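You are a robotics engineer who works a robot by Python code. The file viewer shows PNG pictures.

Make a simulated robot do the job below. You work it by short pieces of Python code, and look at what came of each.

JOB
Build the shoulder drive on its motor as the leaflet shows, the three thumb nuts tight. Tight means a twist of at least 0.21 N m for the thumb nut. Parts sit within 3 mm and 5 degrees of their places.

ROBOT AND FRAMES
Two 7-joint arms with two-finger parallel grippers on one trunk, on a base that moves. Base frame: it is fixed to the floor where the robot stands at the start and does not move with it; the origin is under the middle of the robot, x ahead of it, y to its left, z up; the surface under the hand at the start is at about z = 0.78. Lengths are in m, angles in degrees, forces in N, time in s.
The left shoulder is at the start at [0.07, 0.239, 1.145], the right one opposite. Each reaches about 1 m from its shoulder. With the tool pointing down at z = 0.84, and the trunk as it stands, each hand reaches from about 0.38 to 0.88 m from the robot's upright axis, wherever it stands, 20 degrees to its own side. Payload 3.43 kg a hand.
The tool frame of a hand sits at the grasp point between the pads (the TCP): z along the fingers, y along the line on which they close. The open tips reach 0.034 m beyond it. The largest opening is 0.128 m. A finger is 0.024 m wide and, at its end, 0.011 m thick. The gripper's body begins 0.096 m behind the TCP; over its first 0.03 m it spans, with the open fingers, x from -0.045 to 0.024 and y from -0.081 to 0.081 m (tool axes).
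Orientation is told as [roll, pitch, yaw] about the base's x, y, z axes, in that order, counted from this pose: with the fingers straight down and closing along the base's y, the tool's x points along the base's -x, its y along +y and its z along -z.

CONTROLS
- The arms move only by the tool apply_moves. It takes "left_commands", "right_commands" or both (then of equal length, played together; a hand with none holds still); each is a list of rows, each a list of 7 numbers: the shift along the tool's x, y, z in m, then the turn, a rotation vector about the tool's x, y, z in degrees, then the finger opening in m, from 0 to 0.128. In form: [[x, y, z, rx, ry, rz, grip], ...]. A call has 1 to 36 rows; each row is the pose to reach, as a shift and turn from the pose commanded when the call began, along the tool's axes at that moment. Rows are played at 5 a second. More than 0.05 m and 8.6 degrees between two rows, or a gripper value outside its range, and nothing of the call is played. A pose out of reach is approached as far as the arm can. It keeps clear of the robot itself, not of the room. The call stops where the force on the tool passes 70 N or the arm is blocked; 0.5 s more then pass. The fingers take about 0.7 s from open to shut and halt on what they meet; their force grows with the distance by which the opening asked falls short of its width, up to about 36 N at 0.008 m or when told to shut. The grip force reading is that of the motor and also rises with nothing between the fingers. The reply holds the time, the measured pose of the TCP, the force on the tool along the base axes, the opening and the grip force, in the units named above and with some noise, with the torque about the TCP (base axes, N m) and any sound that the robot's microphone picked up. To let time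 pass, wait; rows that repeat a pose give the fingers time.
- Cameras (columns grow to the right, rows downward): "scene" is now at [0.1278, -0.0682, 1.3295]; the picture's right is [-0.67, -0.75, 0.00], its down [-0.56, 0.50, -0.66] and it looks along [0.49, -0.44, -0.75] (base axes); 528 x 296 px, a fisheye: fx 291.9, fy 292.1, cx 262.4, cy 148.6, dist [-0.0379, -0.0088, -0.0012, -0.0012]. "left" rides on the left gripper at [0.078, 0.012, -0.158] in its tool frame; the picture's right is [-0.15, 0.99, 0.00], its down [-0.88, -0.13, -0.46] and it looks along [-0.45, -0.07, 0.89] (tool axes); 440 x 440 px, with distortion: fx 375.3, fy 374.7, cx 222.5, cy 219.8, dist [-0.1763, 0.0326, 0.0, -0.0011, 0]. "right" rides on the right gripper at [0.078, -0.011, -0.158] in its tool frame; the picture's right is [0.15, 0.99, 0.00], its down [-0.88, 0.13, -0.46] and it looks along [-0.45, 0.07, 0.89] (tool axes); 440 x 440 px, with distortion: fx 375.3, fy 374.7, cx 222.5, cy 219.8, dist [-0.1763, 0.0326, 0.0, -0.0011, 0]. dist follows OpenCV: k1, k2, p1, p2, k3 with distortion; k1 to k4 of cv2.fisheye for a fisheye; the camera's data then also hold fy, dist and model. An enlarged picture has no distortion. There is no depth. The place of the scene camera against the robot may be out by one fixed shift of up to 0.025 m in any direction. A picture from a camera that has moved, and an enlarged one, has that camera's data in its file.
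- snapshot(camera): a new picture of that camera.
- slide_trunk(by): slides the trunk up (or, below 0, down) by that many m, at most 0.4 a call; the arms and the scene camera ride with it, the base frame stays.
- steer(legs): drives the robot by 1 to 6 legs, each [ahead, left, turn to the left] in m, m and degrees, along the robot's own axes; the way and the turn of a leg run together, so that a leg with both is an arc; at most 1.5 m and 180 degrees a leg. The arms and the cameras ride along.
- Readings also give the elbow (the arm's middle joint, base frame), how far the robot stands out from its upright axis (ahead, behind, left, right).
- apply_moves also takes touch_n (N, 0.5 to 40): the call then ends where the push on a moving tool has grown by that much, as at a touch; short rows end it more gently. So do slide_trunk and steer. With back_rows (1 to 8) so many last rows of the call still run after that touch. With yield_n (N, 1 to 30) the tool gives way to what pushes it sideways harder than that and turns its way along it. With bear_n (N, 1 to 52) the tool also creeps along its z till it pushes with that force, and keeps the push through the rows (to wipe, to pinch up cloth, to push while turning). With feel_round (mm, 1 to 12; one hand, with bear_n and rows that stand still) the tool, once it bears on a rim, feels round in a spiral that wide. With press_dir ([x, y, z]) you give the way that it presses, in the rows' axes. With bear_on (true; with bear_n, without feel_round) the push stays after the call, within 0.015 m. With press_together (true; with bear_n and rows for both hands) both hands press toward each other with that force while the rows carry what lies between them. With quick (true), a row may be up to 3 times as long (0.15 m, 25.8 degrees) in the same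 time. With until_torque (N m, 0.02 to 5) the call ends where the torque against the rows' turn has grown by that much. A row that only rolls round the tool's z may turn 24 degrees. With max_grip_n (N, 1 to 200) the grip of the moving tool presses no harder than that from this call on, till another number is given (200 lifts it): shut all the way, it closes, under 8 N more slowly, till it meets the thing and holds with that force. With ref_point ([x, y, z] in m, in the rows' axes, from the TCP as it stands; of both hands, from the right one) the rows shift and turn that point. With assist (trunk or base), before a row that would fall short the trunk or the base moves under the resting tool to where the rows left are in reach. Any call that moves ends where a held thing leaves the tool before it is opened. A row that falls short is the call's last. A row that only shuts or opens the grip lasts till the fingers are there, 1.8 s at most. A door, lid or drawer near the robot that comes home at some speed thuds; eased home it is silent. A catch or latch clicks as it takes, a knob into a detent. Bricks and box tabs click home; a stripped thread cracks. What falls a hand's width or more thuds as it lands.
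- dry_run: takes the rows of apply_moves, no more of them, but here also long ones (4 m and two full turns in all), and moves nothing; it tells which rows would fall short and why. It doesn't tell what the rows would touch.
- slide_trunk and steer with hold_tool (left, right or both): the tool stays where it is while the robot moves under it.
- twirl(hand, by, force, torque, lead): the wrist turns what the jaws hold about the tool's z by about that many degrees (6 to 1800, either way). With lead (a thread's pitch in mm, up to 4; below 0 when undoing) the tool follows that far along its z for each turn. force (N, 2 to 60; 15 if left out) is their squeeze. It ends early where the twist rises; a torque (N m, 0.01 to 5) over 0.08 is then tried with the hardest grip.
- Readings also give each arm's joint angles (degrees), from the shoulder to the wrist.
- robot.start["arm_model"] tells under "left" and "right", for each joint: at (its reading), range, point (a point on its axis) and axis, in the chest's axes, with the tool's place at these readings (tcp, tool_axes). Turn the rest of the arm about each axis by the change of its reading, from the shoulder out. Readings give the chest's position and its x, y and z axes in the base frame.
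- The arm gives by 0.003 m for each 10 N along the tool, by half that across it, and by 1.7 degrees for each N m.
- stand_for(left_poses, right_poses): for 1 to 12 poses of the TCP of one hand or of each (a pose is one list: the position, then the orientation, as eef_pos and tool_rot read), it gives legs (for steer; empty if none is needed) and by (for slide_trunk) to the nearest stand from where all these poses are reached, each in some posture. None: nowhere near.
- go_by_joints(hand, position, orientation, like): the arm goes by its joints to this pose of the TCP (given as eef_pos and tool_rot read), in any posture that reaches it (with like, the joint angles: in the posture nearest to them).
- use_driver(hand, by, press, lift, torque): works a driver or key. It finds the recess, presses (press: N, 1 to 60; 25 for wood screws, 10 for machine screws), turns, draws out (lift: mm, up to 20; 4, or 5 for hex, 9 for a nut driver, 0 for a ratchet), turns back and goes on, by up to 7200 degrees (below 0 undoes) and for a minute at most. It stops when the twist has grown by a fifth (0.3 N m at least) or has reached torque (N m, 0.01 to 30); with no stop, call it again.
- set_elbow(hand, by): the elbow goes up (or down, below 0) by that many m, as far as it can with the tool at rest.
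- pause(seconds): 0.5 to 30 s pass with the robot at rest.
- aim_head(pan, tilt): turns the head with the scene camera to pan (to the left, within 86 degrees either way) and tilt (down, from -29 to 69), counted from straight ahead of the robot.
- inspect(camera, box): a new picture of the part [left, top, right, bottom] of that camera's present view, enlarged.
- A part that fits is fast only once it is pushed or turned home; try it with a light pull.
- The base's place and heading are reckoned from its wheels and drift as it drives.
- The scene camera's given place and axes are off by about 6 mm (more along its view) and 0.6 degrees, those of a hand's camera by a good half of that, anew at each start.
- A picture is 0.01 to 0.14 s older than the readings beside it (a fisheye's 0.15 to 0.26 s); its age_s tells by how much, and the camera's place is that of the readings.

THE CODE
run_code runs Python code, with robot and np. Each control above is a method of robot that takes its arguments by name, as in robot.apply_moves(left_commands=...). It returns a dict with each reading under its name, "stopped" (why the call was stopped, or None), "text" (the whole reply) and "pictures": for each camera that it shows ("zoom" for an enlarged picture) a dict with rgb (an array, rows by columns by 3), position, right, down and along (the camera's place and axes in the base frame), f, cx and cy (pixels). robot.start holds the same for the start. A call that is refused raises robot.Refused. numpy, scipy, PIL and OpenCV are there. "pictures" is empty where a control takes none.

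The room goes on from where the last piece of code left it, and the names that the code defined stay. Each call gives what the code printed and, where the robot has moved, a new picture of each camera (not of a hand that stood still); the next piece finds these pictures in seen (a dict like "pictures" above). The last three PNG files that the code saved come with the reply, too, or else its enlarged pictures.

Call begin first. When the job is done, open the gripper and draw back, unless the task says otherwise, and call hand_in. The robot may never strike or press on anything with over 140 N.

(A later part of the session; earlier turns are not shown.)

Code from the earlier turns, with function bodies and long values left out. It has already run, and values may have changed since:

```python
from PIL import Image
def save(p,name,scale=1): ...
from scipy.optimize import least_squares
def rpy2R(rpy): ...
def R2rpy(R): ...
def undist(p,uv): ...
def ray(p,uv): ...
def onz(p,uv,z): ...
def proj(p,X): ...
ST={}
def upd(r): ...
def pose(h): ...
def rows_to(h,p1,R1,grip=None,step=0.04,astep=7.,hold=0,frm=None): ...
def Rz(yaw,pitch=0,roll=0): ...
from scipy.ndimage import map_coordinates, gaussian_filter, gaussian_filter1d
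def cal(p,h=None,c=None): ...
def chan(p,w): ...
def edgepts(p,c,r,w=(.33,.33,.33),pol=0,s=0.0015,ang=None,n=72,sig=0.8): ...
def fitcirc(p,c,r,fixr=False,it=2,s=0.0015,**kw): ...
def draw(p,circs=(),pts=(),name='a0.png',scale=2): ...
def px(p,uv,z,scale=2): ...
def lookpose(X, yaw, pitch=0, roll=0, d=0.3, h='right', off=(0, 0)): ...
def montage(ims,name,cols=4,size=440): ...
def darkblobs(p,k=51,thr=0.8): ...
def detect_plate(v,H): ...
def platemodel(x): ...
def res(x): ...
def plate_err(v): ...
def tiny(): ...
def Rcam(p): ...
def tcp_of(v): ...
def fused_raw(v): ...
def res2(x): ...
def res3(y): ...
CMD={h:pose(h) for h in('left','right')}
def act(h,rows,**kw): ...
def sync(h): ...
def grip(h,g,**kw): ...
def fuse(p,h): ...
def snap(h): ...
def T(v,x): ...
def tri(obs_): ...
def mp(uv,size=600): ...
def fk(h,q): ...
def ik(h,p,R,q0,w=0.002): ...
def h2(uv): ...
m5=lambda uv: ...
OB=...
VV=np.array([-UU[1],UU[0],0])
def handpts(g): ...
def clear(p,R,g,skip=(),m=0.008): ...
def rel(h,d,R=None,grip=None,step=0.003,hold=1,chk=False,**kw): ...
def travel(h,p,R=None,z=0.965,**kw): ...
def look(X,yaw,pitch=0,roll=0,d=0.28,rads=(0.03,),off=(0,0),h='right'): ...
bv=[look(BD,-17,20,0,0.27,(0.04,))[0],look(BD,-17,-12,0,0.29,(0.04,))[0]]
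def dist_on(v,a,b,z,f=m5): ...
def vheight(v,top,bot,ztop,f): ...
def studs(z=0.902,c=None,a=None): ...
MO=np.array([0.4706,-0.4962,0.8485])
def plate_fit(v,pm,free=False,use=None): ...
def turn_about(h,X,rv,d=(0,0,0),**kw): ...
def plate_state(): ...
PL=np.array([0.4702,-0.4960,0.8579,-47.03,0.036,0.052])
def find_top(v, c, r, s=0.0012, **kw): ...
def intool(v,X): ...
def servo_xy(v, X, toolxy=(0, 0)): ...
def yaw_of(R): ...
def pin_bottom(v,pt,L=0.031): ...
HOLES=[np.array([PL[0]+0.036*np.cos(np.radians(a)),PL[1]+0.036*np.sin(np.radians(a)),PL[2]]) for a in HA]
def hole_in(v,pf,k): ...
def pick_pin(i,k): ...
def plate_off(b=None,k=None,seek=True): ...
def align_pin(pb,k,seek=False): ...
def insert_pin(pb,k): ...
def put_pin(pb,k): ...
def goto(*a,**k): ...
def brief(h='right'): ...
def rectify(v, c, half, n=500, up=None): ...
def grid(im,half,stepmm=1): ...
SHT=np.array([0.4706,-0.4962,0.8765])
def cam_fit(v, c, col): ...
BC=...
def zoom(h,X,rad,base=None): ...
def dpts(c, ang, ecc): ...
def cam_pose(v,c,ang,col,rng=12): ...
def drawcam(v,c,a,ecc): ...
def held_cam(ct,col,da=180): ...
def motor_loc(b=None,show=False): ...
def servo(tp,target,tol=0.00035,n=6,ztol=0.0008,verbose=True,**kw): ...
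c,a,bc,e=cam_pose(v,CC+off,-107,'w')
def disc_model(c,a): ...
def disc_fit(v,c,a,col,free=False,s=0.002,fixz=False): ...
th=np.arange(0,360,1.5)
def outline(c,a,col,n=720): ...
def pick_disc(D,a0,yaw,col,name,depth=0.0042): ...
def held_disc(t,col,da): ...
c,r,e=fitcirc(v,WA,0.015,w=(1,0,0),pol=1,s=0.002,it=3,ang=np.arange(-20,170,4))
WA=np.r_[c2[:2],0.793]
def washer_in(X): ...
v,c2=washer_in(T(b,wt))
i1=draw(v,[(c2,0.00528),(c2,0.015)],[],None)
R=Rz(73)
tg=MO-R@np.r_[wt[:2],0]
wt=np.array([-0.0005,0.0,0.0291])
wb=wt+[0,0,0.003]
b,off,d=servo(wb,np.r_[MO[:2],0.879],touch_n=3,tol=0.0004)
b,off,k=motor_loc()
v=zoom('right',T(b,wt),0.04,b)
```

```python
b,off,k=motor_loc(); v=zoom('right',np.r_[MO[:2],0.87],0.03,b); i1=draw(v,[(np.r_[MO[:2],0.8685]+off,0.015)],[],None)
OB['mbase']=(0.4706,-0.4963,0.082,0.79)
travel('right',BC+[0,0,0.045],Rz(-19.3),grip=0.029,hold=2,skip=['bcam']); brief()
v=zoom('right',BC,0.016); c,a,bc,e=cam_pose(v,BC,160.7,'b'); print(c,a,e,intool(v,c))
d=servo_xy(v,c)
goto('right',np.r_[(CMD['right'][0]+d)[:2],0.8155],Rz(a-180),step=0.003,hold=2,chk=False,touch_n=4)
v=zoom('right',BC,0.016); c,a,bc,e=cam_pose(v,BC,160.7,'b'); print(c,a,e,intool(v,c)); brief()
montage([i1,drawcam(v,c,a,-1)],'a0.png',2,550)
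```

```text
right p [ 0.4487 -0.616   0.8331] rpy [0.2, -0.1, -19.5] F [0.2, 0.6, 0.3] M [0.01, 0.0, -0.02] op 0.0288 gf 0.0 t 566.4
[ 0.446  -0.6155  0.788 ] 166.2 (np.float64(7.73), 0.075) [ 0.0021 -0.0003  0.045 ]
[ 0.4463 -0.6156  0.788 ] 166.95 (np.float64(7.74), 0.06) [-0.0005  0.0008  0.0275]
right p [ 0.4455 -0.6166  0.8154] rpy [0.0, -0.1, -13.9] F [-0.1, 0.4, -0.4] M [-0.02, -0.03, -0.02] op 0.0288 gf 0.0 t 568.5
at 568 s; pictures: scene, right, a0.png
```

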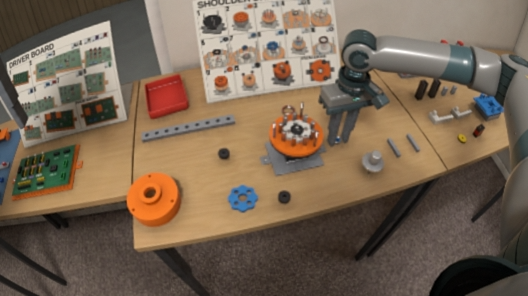

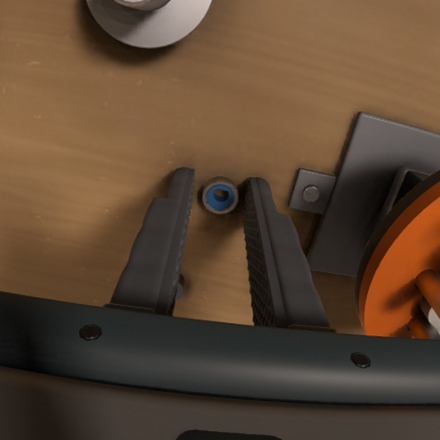

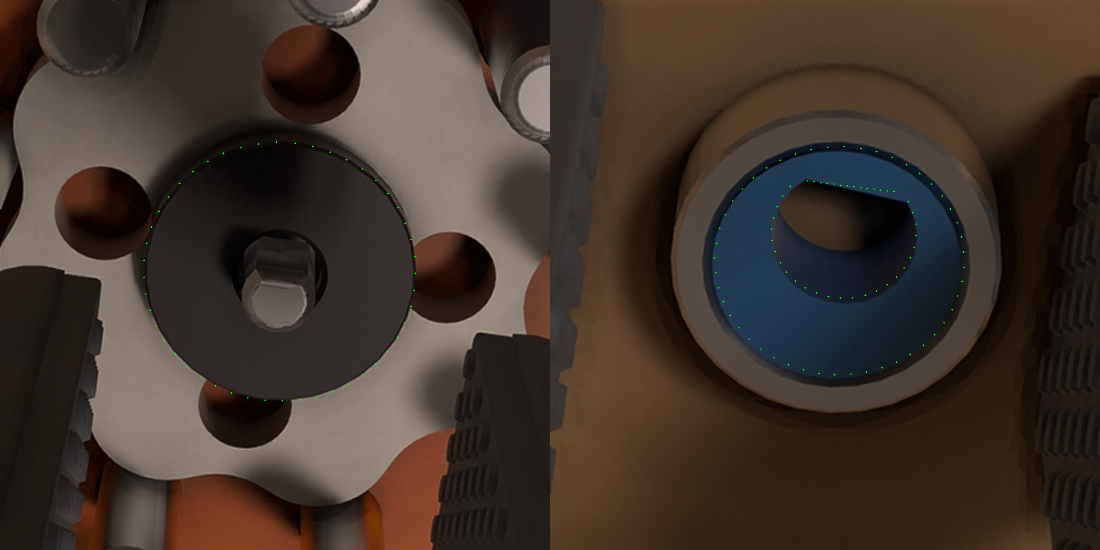

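```python
from scipy.optimize import minimize
def cam_pose2(v,c,ang,col='b'):
    ecc=1 if col=='w' else -1
    base=np.log(chan(v,(0,.4,.6))+8)
    t=np.linspace(0,2*np.pi,48,endpoint=False); Nc=np.stack([np.cos(t),np.sin(t),0*t],1)
    x=np.array([0,0,0.])
    for sig,dl in((4,0.0004),(2,0.0002),(0.9,0.0001)):
        img=gaussian_filter(base,sig)
        def f(x):
            cc=np.array(c)+[x[0]/1000,x[1]/1000,0]; X,N,_=dpts(cc,ang+x[2]*8,ecc)
            X=np.vstack([X,cc+0.0075*Nc]);N=np.vstack([N,-Nc]); n=len(X)
            u=proj(v,np.vstack([X+N*dl,X-N*dl])); q=map_coordinates(img,[u[:,1],u[:,0]],order=1)
            return -np.tanh((q[:n]-q[n:])*2).mean()
        o=minimize(f,x,method='Nelder-Mead',options=dict(initial_simplex=np.vstack([x,x+np.eye(3)*dl*1500]),xatol=0.005,fatol=1e-5)); x=o.x
    cc=np.array(c)+[x[0]/1000,x[1]/1000,0]; a=ang+x[2]*8
    return cc,a,dpts(cc,a,ecc)[2],round(o.fun,2)
cam_pose=cam_pose2
c,a,bc,e=cam_pose(v,c,161,'b'); print(c,a,e)
d=servo_xy(v,c); rel('right',d,R=Rz(a-180),hold=2)
v=zoom('right',BC,0.016); c,a,bc,e=cam_pose(v,c,a,'b'); print(c,a,e,intool(v,c)); brief()
Image.fromarray(drawcam(v,c,a,-1)).resize((550,550)).save('a0.png')
```

```text
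[ 0.4466 -0.6158  0.788 ] 160.51609962760972 -0.67
[ 0.447  -0.6156  0.788 ] 160.60643079058963 -0.71 [0.0002 0.0002 0.028 ]
right p [ 0.4472 -0.6163  0.8162] rpy [0.0, 0.1, -19.4] F [0.1, 0.1, 0.1] M [0.01, 0.0, -0.01] op 0.0288 gf 0.0 t 569.2
at 569 s; pictures: scene, right, a0.png
```

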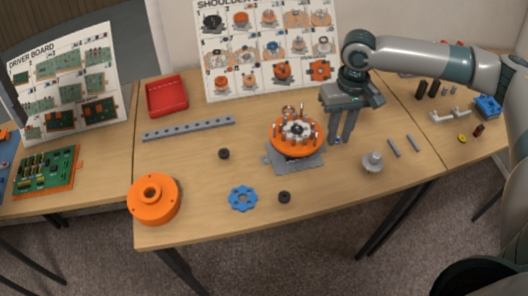

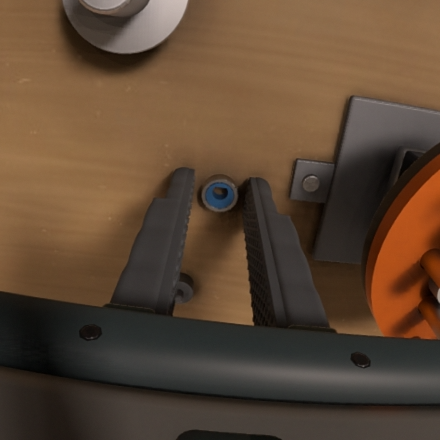

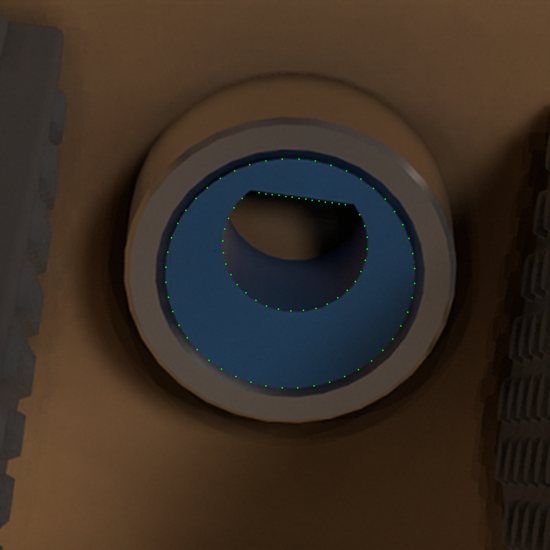

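```python
grip('right',0.0); brief()
v=zoom('right',BC,0.016); c,a,bc,e=cam_pose(v,c,a,'b'); ct=intool(v,c); print(a,e,ct)
rel('right',[0,0,0.02],step=0.004); del OB['bcam']
v,ct,bt,da=held_cam(ct,'b'); da=da%360
R=Rz(-107.03+da); tg=MO-R@np.r_[bt[:2],0]
travel('right',[tg[0],tg[1],0.965],R,step=0.03); goto('right',hold=2)
b,off,n=motor_loc(); v0=zoom('right',SHT,0.012,b); i1=grid(rectify(v0,SHT+off,0.008),0.008)
v,ct,bt,da=held_cam(ct,'b')
montage([i1,drawcam(v,T(v,ct),yaw_of(v['tcp'][1])-da,-1)],'a0.png',2,500)
```

```text
right p [ 0.4472 -0.6158  0.8163] rpy [0.0, 0.1, -19.6] F [-0.2, 0.4, -0.2] M [-0.02, 0.0, 0.02] op 0.0186 gf 36.1 t 570.0
160.91652665104684 -0.55 [-0.      0.      0.0281]
cam in tool [-0.02  0.07 28.13] bore [ 1.97  0.06 28.13] da 179.66 -0.47
cam in tool [-2.06 -1.79 28.14] bore [-0.14 -1.22 28.14] da 196.58 -0.22
at 578 s; pictures: scene, right, a0.png
```

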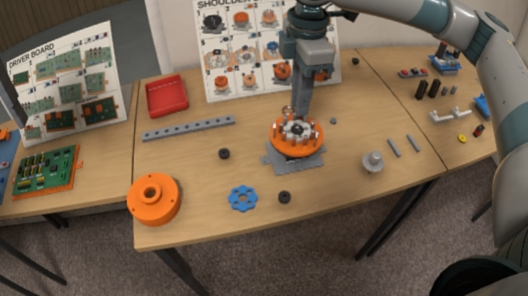

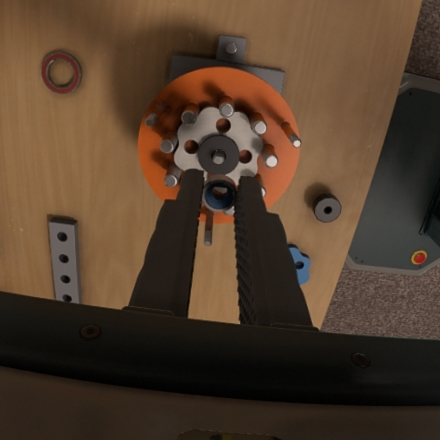

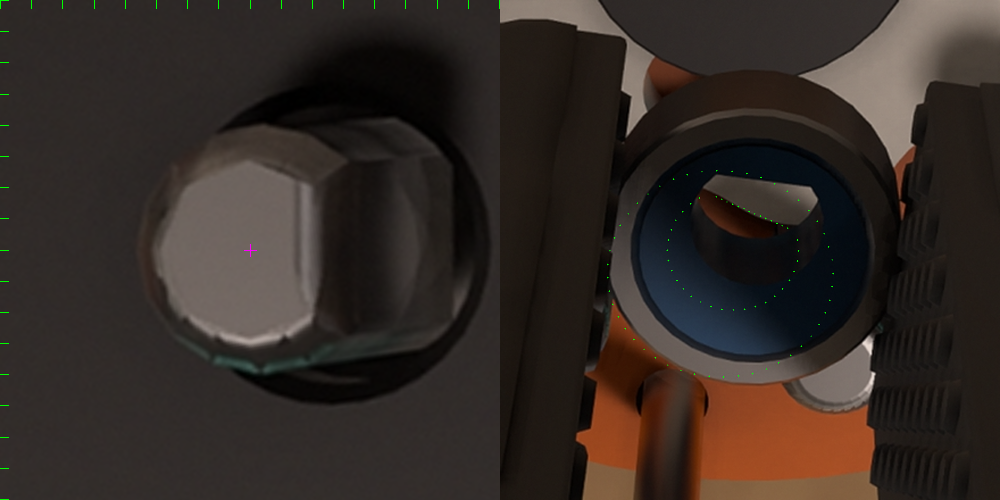

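```python
ct=np.array([-0.00002,0.00007,0.02813]); bt=np.array([0.00197,0.00006,0.02813]); da=179.66; bb=bt+[0,0,0.008]
R=Rz(-105.8+da); tg=MO-R@np.r_[bt[:2],0]
goto('right',[tg[0],tg[1],0.925],R,step=0.006,hold=2,chk=False)
b,off,d=servo(bb,np.r_[MO[:2],0.8785],touch_n=4)
r=rel('right',[0,0,-0.014],step=0.001,touch_n=4,hold=1); upd(robot.pause(seconds=0.5)); brief(); print(ST['right_mean force'])
b,off,k=motor_loc(); print('cam bottom',T(b,bb)-off,k)
v=zoom('right',T(b,ct),0.02,b); save(v,'a0.png',1.3)
```

```text
n 3 err [  0.59   0.87 -10.29] off [ 0.6 -0.1  0.2]
  n 3 err [ 0.02 -0.54 -0.37] off [ 0.6 -0.2 -0.2]
  n 3 err [ 0.34 -0.43  0.57] off [ 0.9 -0.4  0.1]
  n 3 err [-0.18  0.3  -0.47] off [ 0.7 -0.1  0.2]
STOP: stopped in row 14 (right hand): the force on the tool changed by
right p [ 0.4716 -0.4959  0.907 ] rpy [0.3, 0.2, 74.1] F [-3.0, -0.5, -0.3] M [0.05, 0.13, -0.03] op 0.0186 gf 36.4 t 586.8
[-2.7, 0.38, 0.01]
cam bottom [ 0.4708 -0.4962  0.8695] 2
at 587 s; pictures: scene, right, a0.png
```

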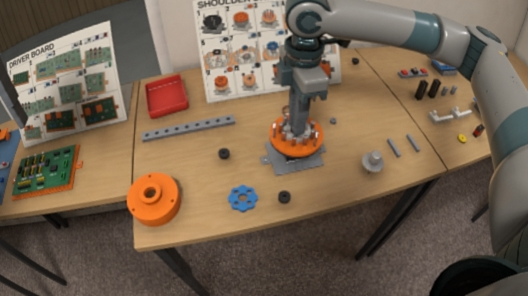

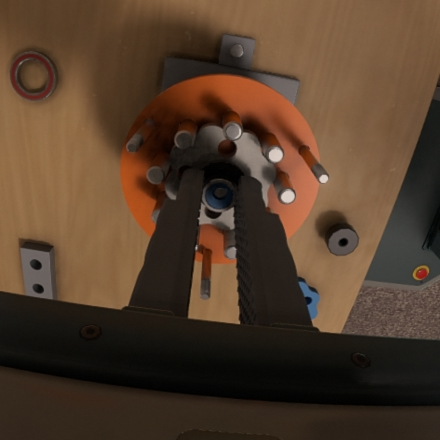

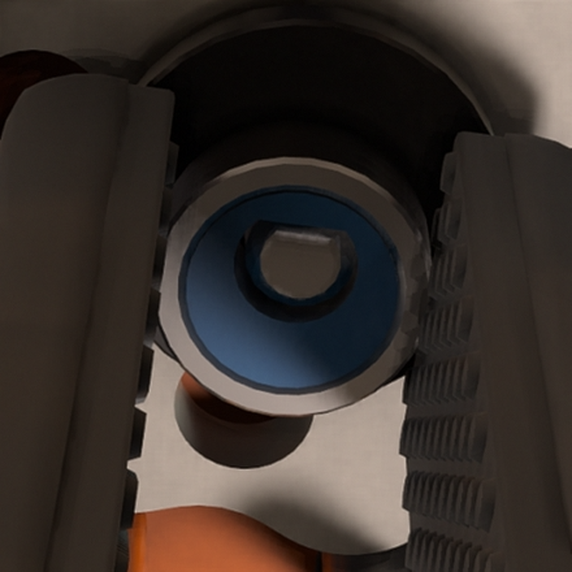

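```python
rel('right',[-0.0006,0,0],hold=2); print(ST['right_mean force'])
r=rel('right',[0,0,-0.004],step=0.0007,touch_n=4,hold=1); upd(robot.pause(seconds=0.5)); brief(); print(ST['right_mean force'])
b,off,k=motor_loc(); print('cam bottom',T(b,bb)-off,k)
grip('right',0.0245); rel('right',[0,0,0.05],step=0.006,touch_n=5); goto('right',grip=0.074,hold=2,chk=False)
b,off,k=motor_loc(); CB=MO+0.002*np.array([np.cos(np.radians(72.97)),np.sin(np.radians(72.97)),0]); CB[2]=0.8765
v=zoom('right',CB,0.016,b); c,a,bc,e=cam_pose(v,CB+off,-107,'b'); print((c-off-CB)*1000,a,e); i1=drawcam(v,c,a,-1)
v2=zoom('right',CB,0.05,b); 
montage([i1,v2],'a0.png',2,550)
```

```text
[-1.47, 0.14, 1.12]
STOP: stopped in row 5 (right hand): the force on the tool changed by 
right p [ 0.4712 -0.4961  0.9071] rpy [0.2, 0.1, 74.0] F [-1.3, 1.4, -0.3] M [0.03, 0.01, -0.01] op 0.0186 gf 35.9 t 589.5
[0.11, 0.82, -0.08]
cam bottom [ 0.4705 -0.4964  0.8695] 2
[-0.1334  0.1331  0.    ] -105.46195693721305 -0.87
at 594 s; pictures: scene, right, a0.png
```

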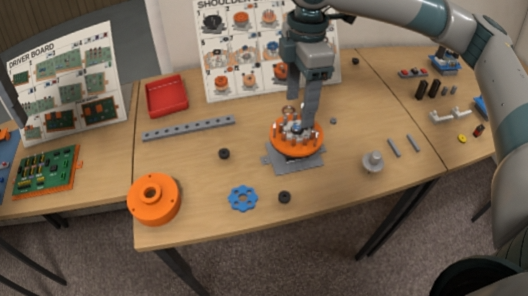

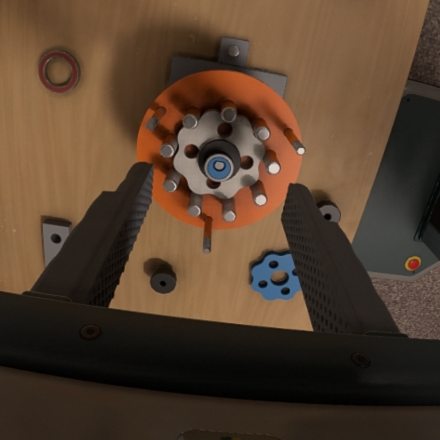

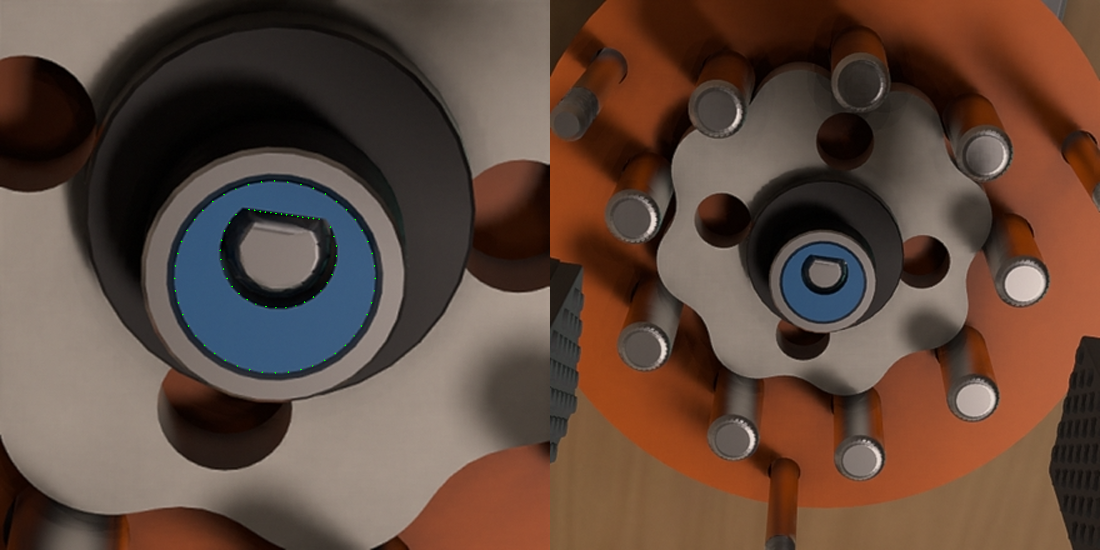

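```python
h=onz(bv[0],mp((266,164)),0.788)-onz(bv[0],mp((391,426)),0.788); a0=np.degrees(np.arctan2(h[1],h[0]))
f=disc_fit(bv[0],onz(bv[0],mp((329,296)),0.788),a0,'b'); print(f); BD=f[0][:3]; BA0=f[0][3]
E,st=edgepts(bv[0],BD,0.0307,w=(-1,0,1),pol=-1,s=0.0035,ang=th+BA0)
rr=np.linalg.norm(E-BD[:2],axis=1); aa=np.degrees(np.arctan2(*(E-BD[:2]).T[::-1]))-BA0
Am=np.stack([np.cos(np.radians(8*n*aa)) for n in range(4)]+[np.sin(np.radians(8*aa))],1); print(np.linalg.lstsq(Am,rr,rcond=None)[0]*1000)
for da in(-2,0,2):
    O=outline(CB,-17.03+da,'b'); print(da,[round(float(np.linalg.norm(O[:,:2]-(Hh-PL[:3]+MO)[:2],axis=1).min()*1000-5),2) for Hh in HOLES])
yaw=(BA0+22.5+45)%90-45; print(yaw)
(dt,dda,v),t0=pick_disc(BD,BA0,yaw,'b','bdisc'); brief()
save(v,'a0.png',1.3)
```

```text
(array([   0.4278,   -0.3325,    0.7885, -163.578 ]), 5, np.float64(0.04), [(10.33, 0.03), (5.34, 0.02), (5.33, 0.02), (5.35, 0.02), (5.34, 0.02)])
[30.5847  2.0124 -0.1504 -0.05    0.0003]
-2 [0.15, 0.06, 0.1, 0.64, 1.11, 1.09, 0.86, 0.65, 0.37]
0 [0.6, 0.59, 0.54, 0.54, 0.59, 0.6, 0.57, 0.62, 0.57]
2 [1.09, 1.11, 0.64, 0.1, 0.06, 0.15, 0.37, 0.65, 0.86]
38.9219725166318
(array([   0.4274,   -0.3319,    0.7871, -163.6137]), 5, np.float64(0.03))
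STOP: stopped in row 10 (right hand): the force on the tool changed by
right p [ 0.4242 -0.3327  0.8142] rpy [-0.1, -0.3, 38.9] F [0.4, -0.2, -1.2] M [-0.01, 0.01, 0.0] op 0.0743 gf 0.1 t 602.0
at touch [-2.3867 -1.0203 26.2301]
in tool [-0.0223 -0.2498 29.2717]
in tool [ 0.2674  0.2906 30.5284]
in tool [ 0.0345  0.0984 30.1142]
right p [ 0.4269 -0.3323  0.8171] rpy [-0.1, -0.2, 38.9] F [-0.1, -0.2, -0.1] M [-0.01, -0.03, 0.0] op 0.0598 gf 34.6 t 605.2
held [-0.06  0.12 30.19] da -202.42 tilt [0.1  0.02] (5, np.float64(0.04))
right p [ 0.4276 -0.3324  0.8323] rpy [-0.2, -0.2, 38.9] F [-0.3, 0.5, -0.5] M [0.03, 0.03, 0.01] op 0.0598 gf 34.5 t 606.9
at 607 s; pictures: scene, right, a0.png
```

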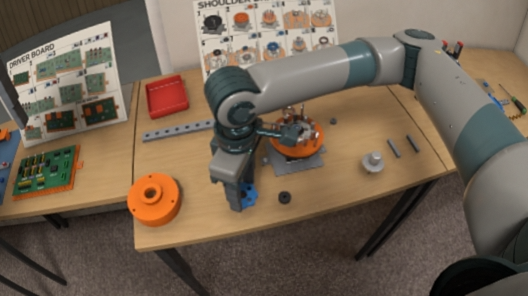

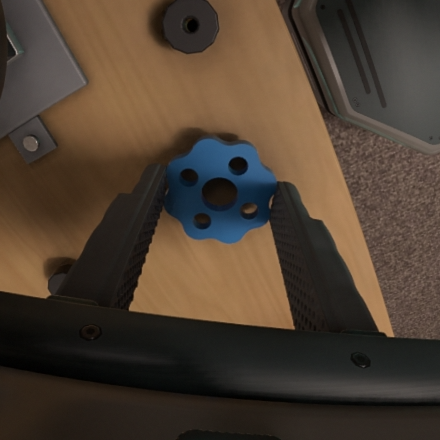

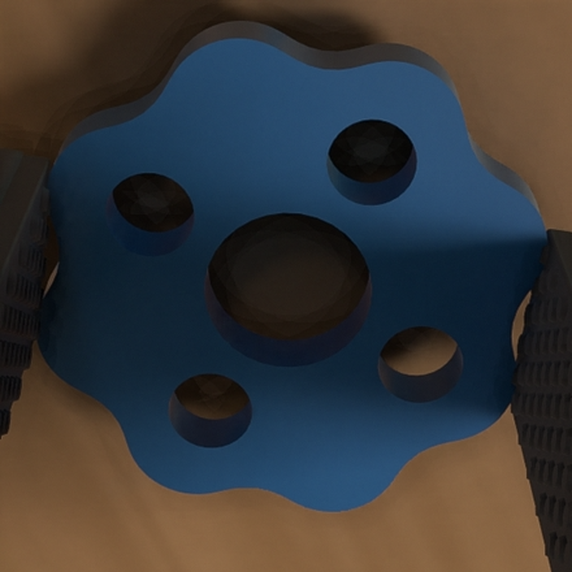

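```python
R=Rz(5.1); tg=CB-R@np.r_[dt[:2],0]
travel('right',[tg[0],tg[1],0.965],R,step=0.03)
goto('right',[tg[0],tg[1],0.945],R,step=0.006,hold=2,chk=False)
db=dt+[0,0,0.008]
b,off,k=motor_loc(show=True); print(off,k)
b,off,d=servo(db,np.r_[CB[:2],0.8845],touch_n=4); brief()
b,off,k=motor_loc(show=True)
v=zoom('right',T(b,dt),0.05,b); Image.fromarray(draw(v,[(np.r_[(Hh-PL[:3]+MO)[:2],0.883]+off,0.004) for Hh in HOLES],[],None)).resize((660,660)).save('a0.png')
```

```text
[-0.0003 -0.0006  0.    ] 1
  n 1 err [ -0.12  -1.17 -22.59] off [-0.3 -0.5  0. ]
  n 1 err [-0.28  0.87 -0.49] off [0.1 0.  0. ]
  n 1 err [-0.56  0.25  0.82] off [-0.8 -0.4  0. ]
  n 1 err [-0.72 -0.51 -0.35] off [-0.3 -1.1  0. ]
  n 1 err [ 0.57 -0.66  0.82] off [-0.1 -0.9  0. ]
  n 1 err [ 0.34  0.32 -0.33] off [ 0.2 -1.2  0. ]
right p [ 0.4712 -0.4954  0.9232] rpy [0.0, 0.0, 4.9] F [-0.6, -0.2, 0.7] M [-0.02, -0.04, 0.03] op 0.0598 gf 34.0 t 616.8
at 617 s; pictures: scene, right, a1.png, a0.png
```

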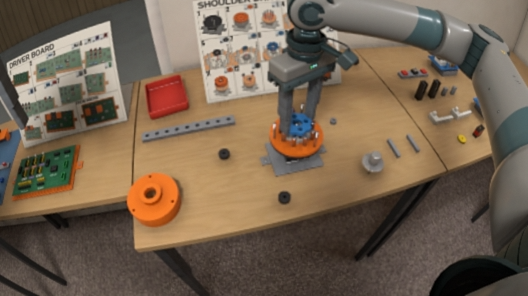

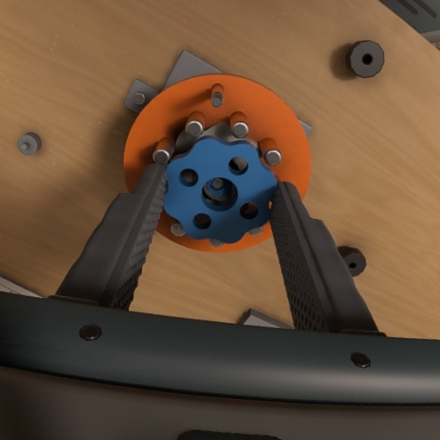

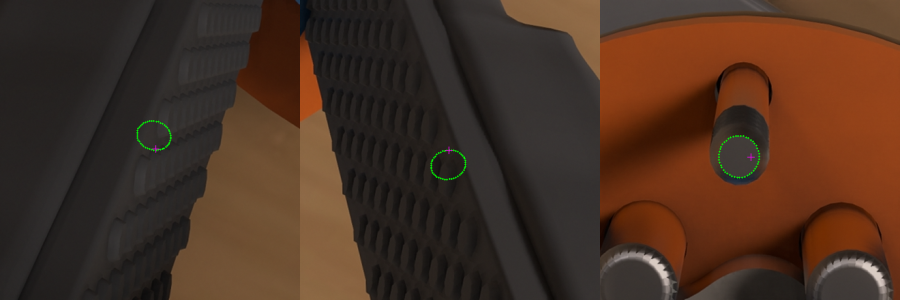

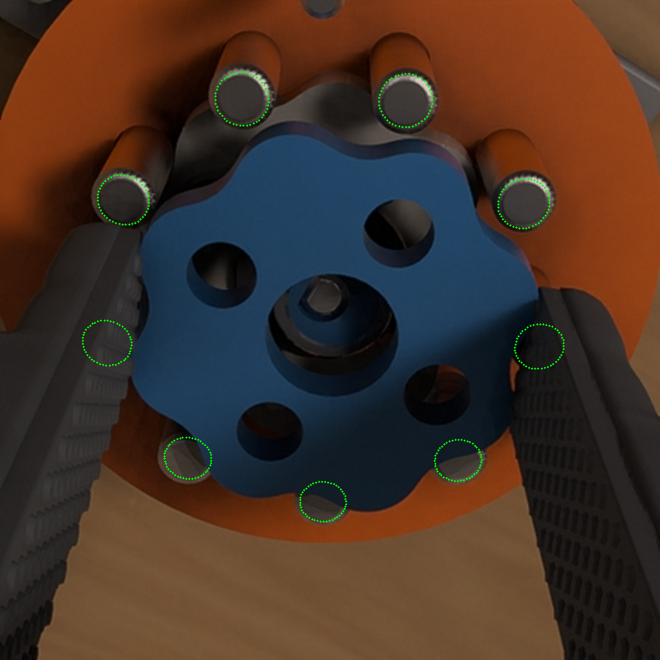

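```python
r=rel('right',[0.0002,0.0002,-0.009],step=0.0007,touch_n=3,hold=1); upd(robot.pause(seconds=0.5)); brief(); print(ST['right_mean force'])
dt2,dda2,v=held_disc(dt,'b',dda)
b,off,k=motor_loc(); e=(T(b,db)-off-np.r_[CB[:2],0.883])*1000; print('disc bottom - target',e,k)
if e[2]<-2.2:
    b,off,d=servo(db,np.r_[CB[:2],0.883+e[2]/1000+0.0007],tol=0.0003,ztol=0.001,n=8); brief()
    if np.linalg.norm(d[:2])<0.0004:
        r=grip('right',0.066); upd(robot.pause(seconds=0.5)); rel('right',[0,0,0.03],step=0.004,hold=2,touch_n=4); print('released')
b,off,k=motor_loc(); v=zoom('right',CB,0.05,b); save(v,'a0.png',1.5)
print(disc_fit(v,np.r_[CB[:2],0.8765]+off,-17,'b'),off)
```

```text
STOP: stopped in row 11 (right hand): the force on the tool changed by
right p [ 0.4702 -0.4954  0.918 ] rpy [0.0, 0.0, 4.9] F [-0.5, -0.6, 0.4] M [-0.02, -0.01, -0.05] op 0.0598 gf 34.6 t 620.0
[0.2, 0.22, 0.69]
held [ 0.06  0.09 29.93] da -202.45 tilt [0.21 0.35] (5, np.float64(0.03))
disc bottom - target [-1.4944 -1.1333 -3.1539] 1
  n 1 err [1.49 1.13 0.7 ] off [0.5 0.2 0. ]
  n 1 err [-0.11  0.14  0.36] off [ 0.3 -0.3  0. ]
right p [ 0.4716 -0.4951  0.9182] rpy [0.0, 0.0, 4.9] F [0.2, 0.2, 0.0] M [0.03, 0.0, 0.0] op 0.0598 gf 34.1 t 620.7
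released
(array([  0.4716,  -0.4949,   0.8775, -17.3624]), 5, np.float64(0.07), [(10.39, 0.02), (5.34, 0.02), (5.34, 0.02), (5.35, 0.02), (5.35, 0.02)]) [ 0.0004 -0.0002  0.    ]
at 624 s; pictures: scene, right, a0.png
```

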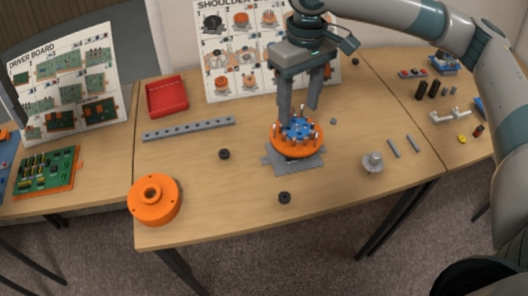

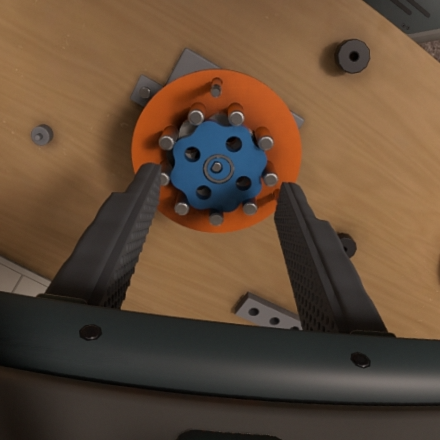

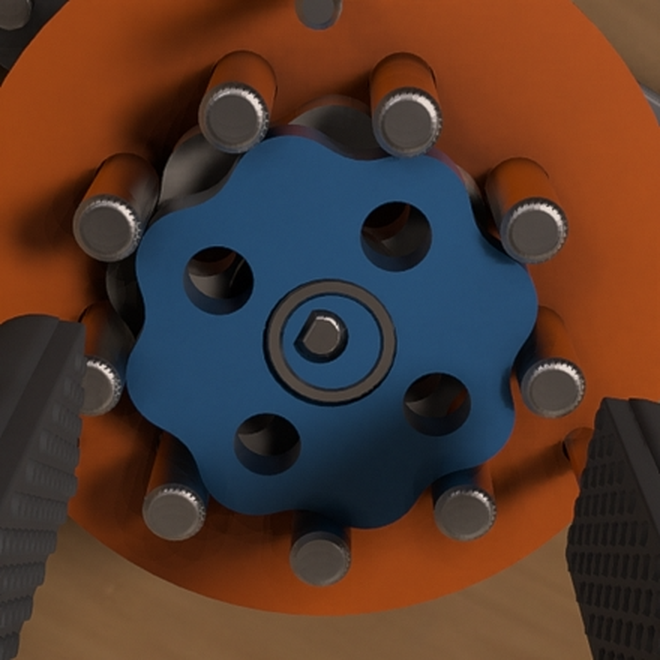

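```python
rel('right',[0,0,0.03],step=0.01); goto('right',grip=0.128)
HU=np.array([0.337,-0.631,0.80])
hv=[look(HU,73,-25,0,0.30,(0.045,))[0],look(HU,20,-20,0,0.30,(0.045,))[0],look(HU,73,18,0,0.36,(0.045,))[0]]
print(ST['right_joint angles'])
for i,v in enumerate(hv): pass
montage(hv,'a0.png',3,600)
```

```text
[85.7, 58.8, -76.0, 129.2, 88.3, -116.4, -21.3]
at 635 s; pictures: scene, right, a0.png
```

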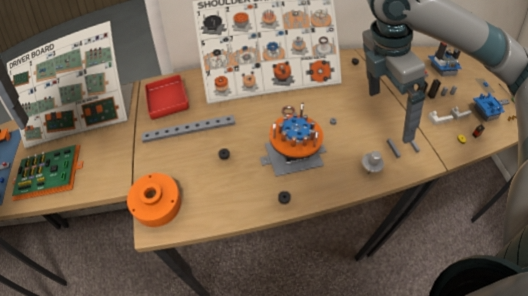

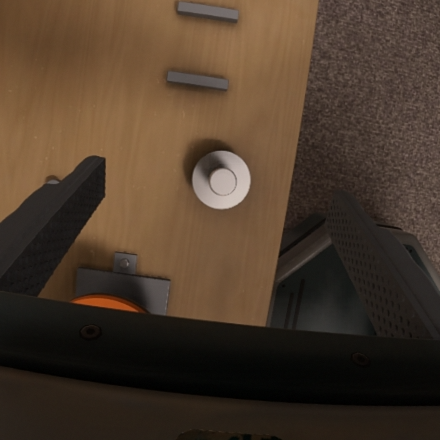

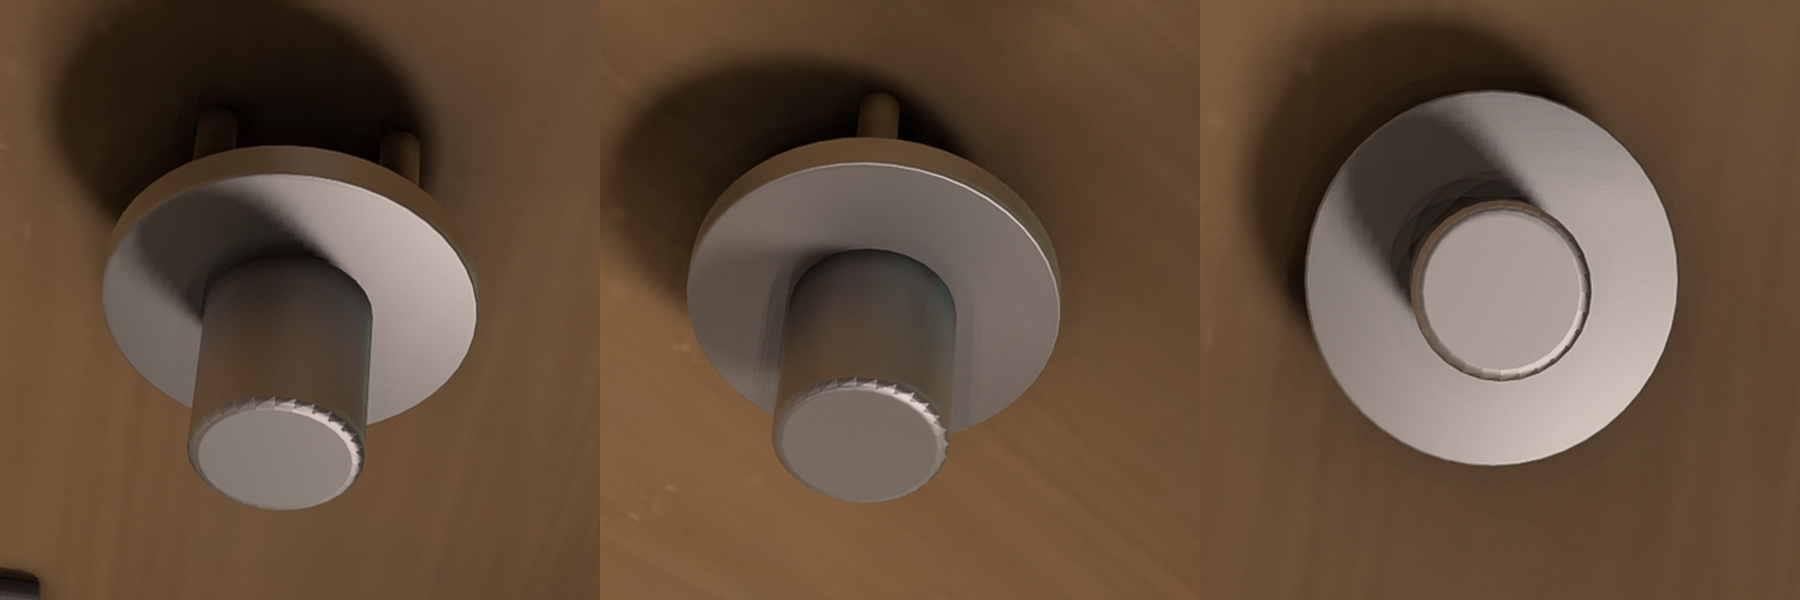

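```python
tf=tri([(hv[0],mp((290,300))),(hv[1],mp((874,296))),(hv[2],mp((1491,278)))]); ts=tri([(hv[0],mp((275,459))),(hv[1],mp((860,445))),(hv[2],mp((1501,290)))]); print(tf,ts)
for z in(0.803,0.805,0.807):
    print(z,[ (lambda t:(t[0][:2].round(4),round(t[1]*1000,2),round(t[2],2)))(fitcirc(v,[tf[0][0],tf[0][1],z],0.028,s=0.002,w=(-.5,0,1),pol=-1,it=3)) for v in hv])
print('flange thick',vheight(hv[0],(285,174),(287,145),0.805,mp),vheight(hv[1],(868,163),(870,138),0.805,mp))
print('shaft d',dist_on(hv[2],(1410,290),(1591,290),ts[0][2]-.001,mp),'top',dist_on(hv[2],(1422,290),(1580,290),ts[0][2],mp))
def pin_angle(v,uv,c,a0):
    # angle at which a vertical pin on R=19.5 passes through pixel uv
    d=ray(v,uv)[0]; o=v['position']; n=np.array([-d[1],d[0]]); n/=np.linalg.norm(n)
    f=lambda a:(c[:2]+0.0195*np.array([np.cos(np.radians(a[0])),np.sin(np.radians(a[0]))])-o[:2])@n*1000
    return least_squares(f,[a0]).x[0]
cs=[fitcirc(v,[tf[0][0],tf[0][1],0.805],0.028,s=0.002,w=(-.5,0,1),pol=-1,it=3)[0] for v in hv]
print(pin_angle(hv[0],mp((215.5,130)),cs[0],-75),pin_angle(hv[0],mp((400,152)),cs[0],-165),pin_angle(hv[1],mp((878.5,118)),cs[1],-165))
print('pin d',dist_on(hv[0],(195,130),(237,130),0.785,mp))
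```

```text
(array([ 0.3379, -0.6355,  0.8014]), array([0.99, 1.07, 0.49])) (array([ 0.338 , -0.6355,  0.8325]), array([0.76, 0.78, 0.47]))
0.803 [(array([ 0.3386, -0.6331]), np.float64(28.15), 0.06), (array([ 0.3383, -0.6355]), np.float64(28.04), 0.04), (array([ 0.3383, -0.6355]), np.float64(27.86), 0.05)]
0.805 [(array([ 0.3381, -0.6352]), np.float64(27.88), 0.06), (array([ 0.3366, -0.6362]), np.float64(27.79), 0.04), (array([ 0.3384, -0.6356]), np.float64(27.7), 0.05)]
0.807 [(array([ 0.3376, -0.6373]), np.float64(27.61), 0.06), (array([ 0.335 , -0.6369]), np.float64(27.54), 0.05), (array([ 0.3385, -0.6357]), np.float64(27.55), 0.05)]
flange thick 5.880918305680716 5.6871345182074595
shaft d 25.00094467751298 top 21.758510468908987
-59.619133501388426 -151.56302288894838 -150.77662361967882
pin d 6.29242244152328
at 635 s; pictures: none, as the robot has not moved
```

```python
HT=np.array([0.3383,-0.6354,0.834])
travel('right',HT+[0,0,0.048],Rz(29.8),grip=0.040,hold=2,skip=['hub'])
def hub_in(X):
    b=snap('right'); v=zoom('right',X,0.018,b); c,r,e=find_top(v,X,0.011,0.002); 
    v2=zoom('right',c-[0,0,0.03],0.034,b); y=yaw_of(b['tcp'][1])
    c2,r2,e2=fitcirc(v2,c-[0,0,0.030],0.028,s=0.0015,pol=0,it=3,ang=np.r_[y+np.arange(-22,23,2.),y+180+np.arange(-60,61,3.)])
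    print('top',(intool(v,c)*1000).round(2),round(r*1000,2),round(e,2),'flange',(intool(v,c2)*1000).round(2),round(r2*1000,2),round(e2,2))
    return v,c,c2,draw(v2,[(c,r),(c2,r2)],[],None)
v,c,c2,im=hub_in(HT); d=servo_xy(v,c)
goto('right',np.r_[(CMD['right'][0]+d)[:2],0.848],Rz(29.8),step=0.004,hold=2,chk=False,touch_n=4)
for it in range(3):
    v,c,c2,im=hub_in(c); d=servo_xy(v,c)
    if np.linalg.norm(d)<0.0005: break
    rel('right',d*0.8,hold=2)
brief(); Image.fromarray(im).resize((600,600)).save('a0.png')
```

```text
top [ 1.34  0.41 47.9 ] 11.04 0.08 flange [ 0.72  0.84 77.9 ] 27.85 0.02
top [ 0.59 -0.31 14.  ] 11.12 0.1 flange [ 0.04 -0.47 44.  ] 27.82 0.02
top [ 1.11  0.5  13.99] 11.13 0.16 flange [ 0.68 -0.66 43.99] 27.28 0.1
top [-0.72 -0.35 13.75] 11.03 0.14 flange [-1.13 -1.17 43.75] 27.78 0.02
right p [ 0.3366 -0.6352  0.8473] rpy [0.0, 0.1, 29.7] F [-0.6, 0.2, 0.4] M [0.03, 0.02, 0.01] op 0.0396 gf 0.0 t 642.2
at 642 s; pictures: scene, right, a0.png
```

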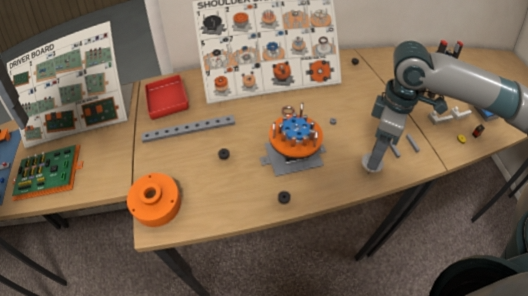

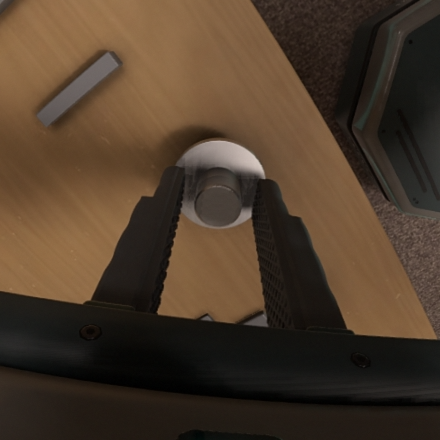

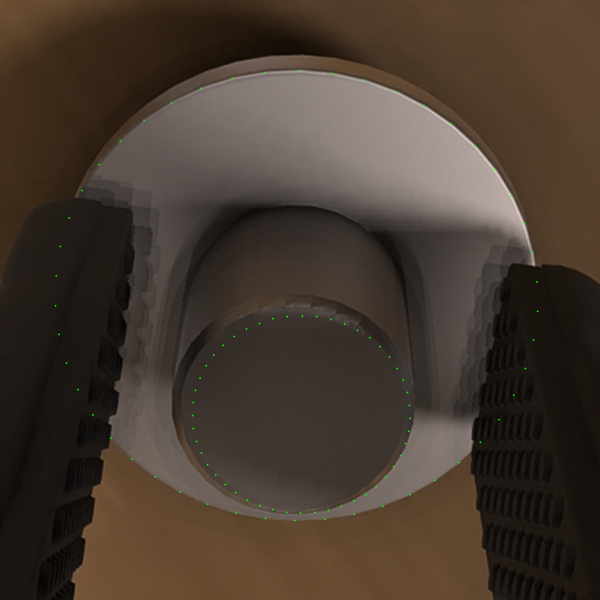

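```python
def flange_in(X,b=None):
    b=b or snap('right'); v2=zoom('right',X,0.034,b); y=yaw_of(b['tcp'][1])
    c2,r2,e2=fitcirc(v2,X,0.0278,fixr=True,s=0.002,pol=0,it=3,ang=np.r_[y+np.arange(-22,23,2.),y+180+np.arange(-60,61,3.)])
    print('flange',(intool(v2,c2)*1000).round(2),round(e2,2)); return v2,c2
c2[2]=0.804
for it in range(4):
    v,c2=flange_in(c2); d=servo_xy(v,c2); t=intool(v,c2)
    if abs(t[1])<0.0004 and abs(t[0])<0.0012: break
    rel('right',d*0.7,hold=2)
grip('right',0.0); brief(); v,c2=flange_in(c2); ft=intool(v,c2); ygrip=yaw_of(v['tcp'][1])
rel('right',[0,0,0.02],step=0.004,hold=2); del OB['hub']; print(ST['right_mean force'])
b=snap('right'); v,c2=flange_in(T(b,ft),b); ft=intool(v,c2)
hb=ft+[0,0,0.024]; print('pins - yaw',-60.6-ygrip)
YH=-17.5+90-((-60.6-ygrip+45)%90-45); R=Rz(YH); tg=MO-R@np.r_[ft[:2],0]; print(YH)
travel('right',[tg[0],tg[1],0.995],R,z=0.995,step=0.03)
goto('right',[tg[0],tg[1],0.96],R,step=0.006,hold=2,chk=False)
b,off,k=motor_loc(show=True); print(off,k); v,c2=flange_in(T(b,ft),b)
zs=zoom('scene',np.r_[MO[:2],0.89],0.06)
montage([zoom('right',T(b,hb),0.055,b),zs],'a0.png',2,600)
```

```text
flange [-0.87 -0.47 43.44] 0.05
flange [ 0.56 -0.25 43.5 ] 0.05
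right p [ 0.3385 -0.6361  0.8469] rpy [0.0, 0.1, 29.7] F [0.4, 0.8, 0.3] M [-0.01, 0.02, 0.02] op 0.0237 gf 35.7 t 643.7
flange [ 0.47  0.05 43.43] 0.04
[0.44, -0.4, -1.06]
flange [ 0.49  0.06 43.43] 0.02
pins - yaw -90.26573490666281
72.76573490666281
[-0.0002 -0.0005  0.0003] 3
flange [ 1.14 -1.03 43.42] 0.33
at 651 s; pictures: scene, right, a1.png, a0.png
```

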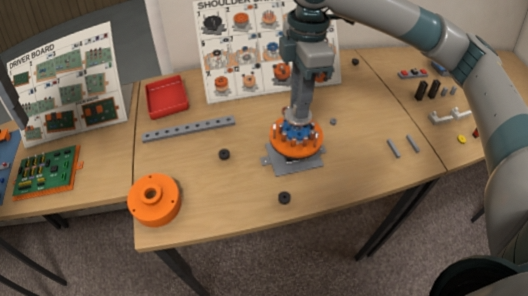

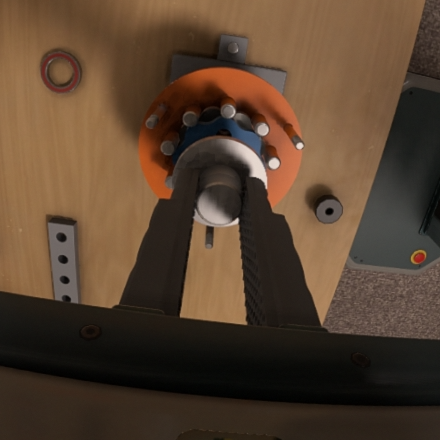

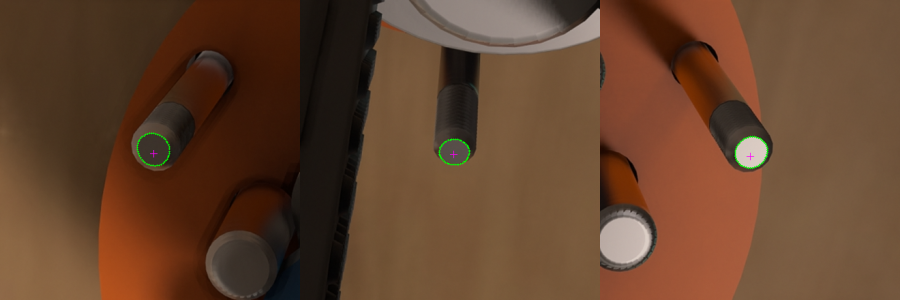

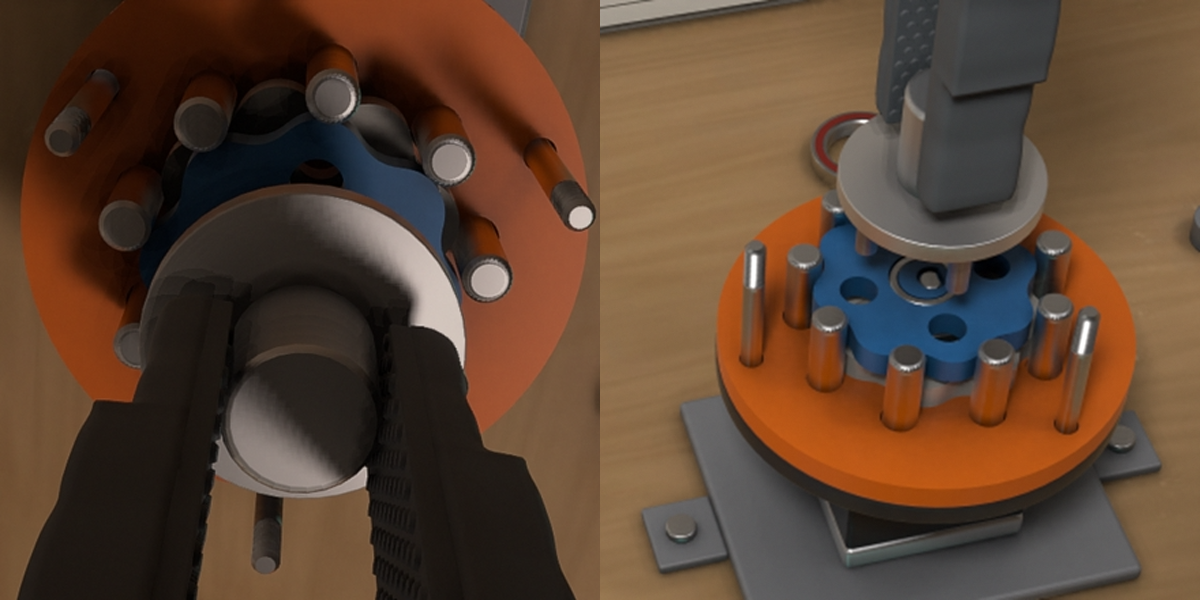

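```python
tgt=MO+0.0005*VV
b,off,d=servo(hb,np.r_[tgt[:2],0.878],touch_n=4)
r=rel('right',[0,0,-0.009],step=0.001,touch_n=4,hold=1); brief()
if not r['stopped']:
    b,off,d=servo(hb,np.r_[MO[:2],0.868],touch_n=4,ztol=0.0015,n=4); brief()
    r=rel('right',[0,0,-0.014],step=0.001,touch_n=4,hold=1)
upd(robot.pause(seconds=0.5)); brief(); print(ST['right_mean force'])
b,off,k=motor_loc(); print('pins bottom',T(b,hb)-off,k)
zs=zoom('scene',np.r_[MO[:2],0.885],0.055)
montage([zoom('right',T(b,ft),0.05,b),zs],'a0.png',2,600)
```

```text
n 3 err [  0.08  -0.54 -15.18] off [-0.2 -0.6  0.3]
  n 3 err [ 0.49  0.72 -0.17] off [ 0.7 -0.4  0.4]
  n 3 err [ 0.86  0.73 -0.  ] off [ 1.2 -0.2  0.5]
  n 3 err [-0.24  0.05  0.09] off [ 0.2 -0.6  0.4]
right p [ 0.4713 -0.495   0.9367] rpy [0.0, -0.3, 72.8] F [0.8, 0.9, -1.7] M [0.03, 0.02, 0.0] op 0.0237 gf 36.2 t 657.1
  n 3 err [-0.52 -1.   -1.08] off [ 0.6 -0.2  0.1]
  n 3 err [0.24 0.14 0.12] off [ 1.1 -0.1  0.2]
right p [ 0.471  -0.4958  0.9352] rpy [0.0, -0.3, 72.8] F [0.1, -0.2, -0.2] M [-0.01, 0.02, -0.05] op 0.0237 gf 36.3 t 657.9
STOP: stopped in row 14 (right hand): the force on the tool changed by
right p [ 0.471  -0.4957  0.9272] rpy [0.1, -0.3, 72.8] F [-0.6, -0.6, 1.0] M [-0.03, 0.02, -0.01] op 0.0237 gf 36.2 t 661.7
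[0.18, -0.08, -0.09]
pins bottom [ 0.4706 -0.4958  0.8588] 3
at 662 s; pictures: scene, right, a0.png
```

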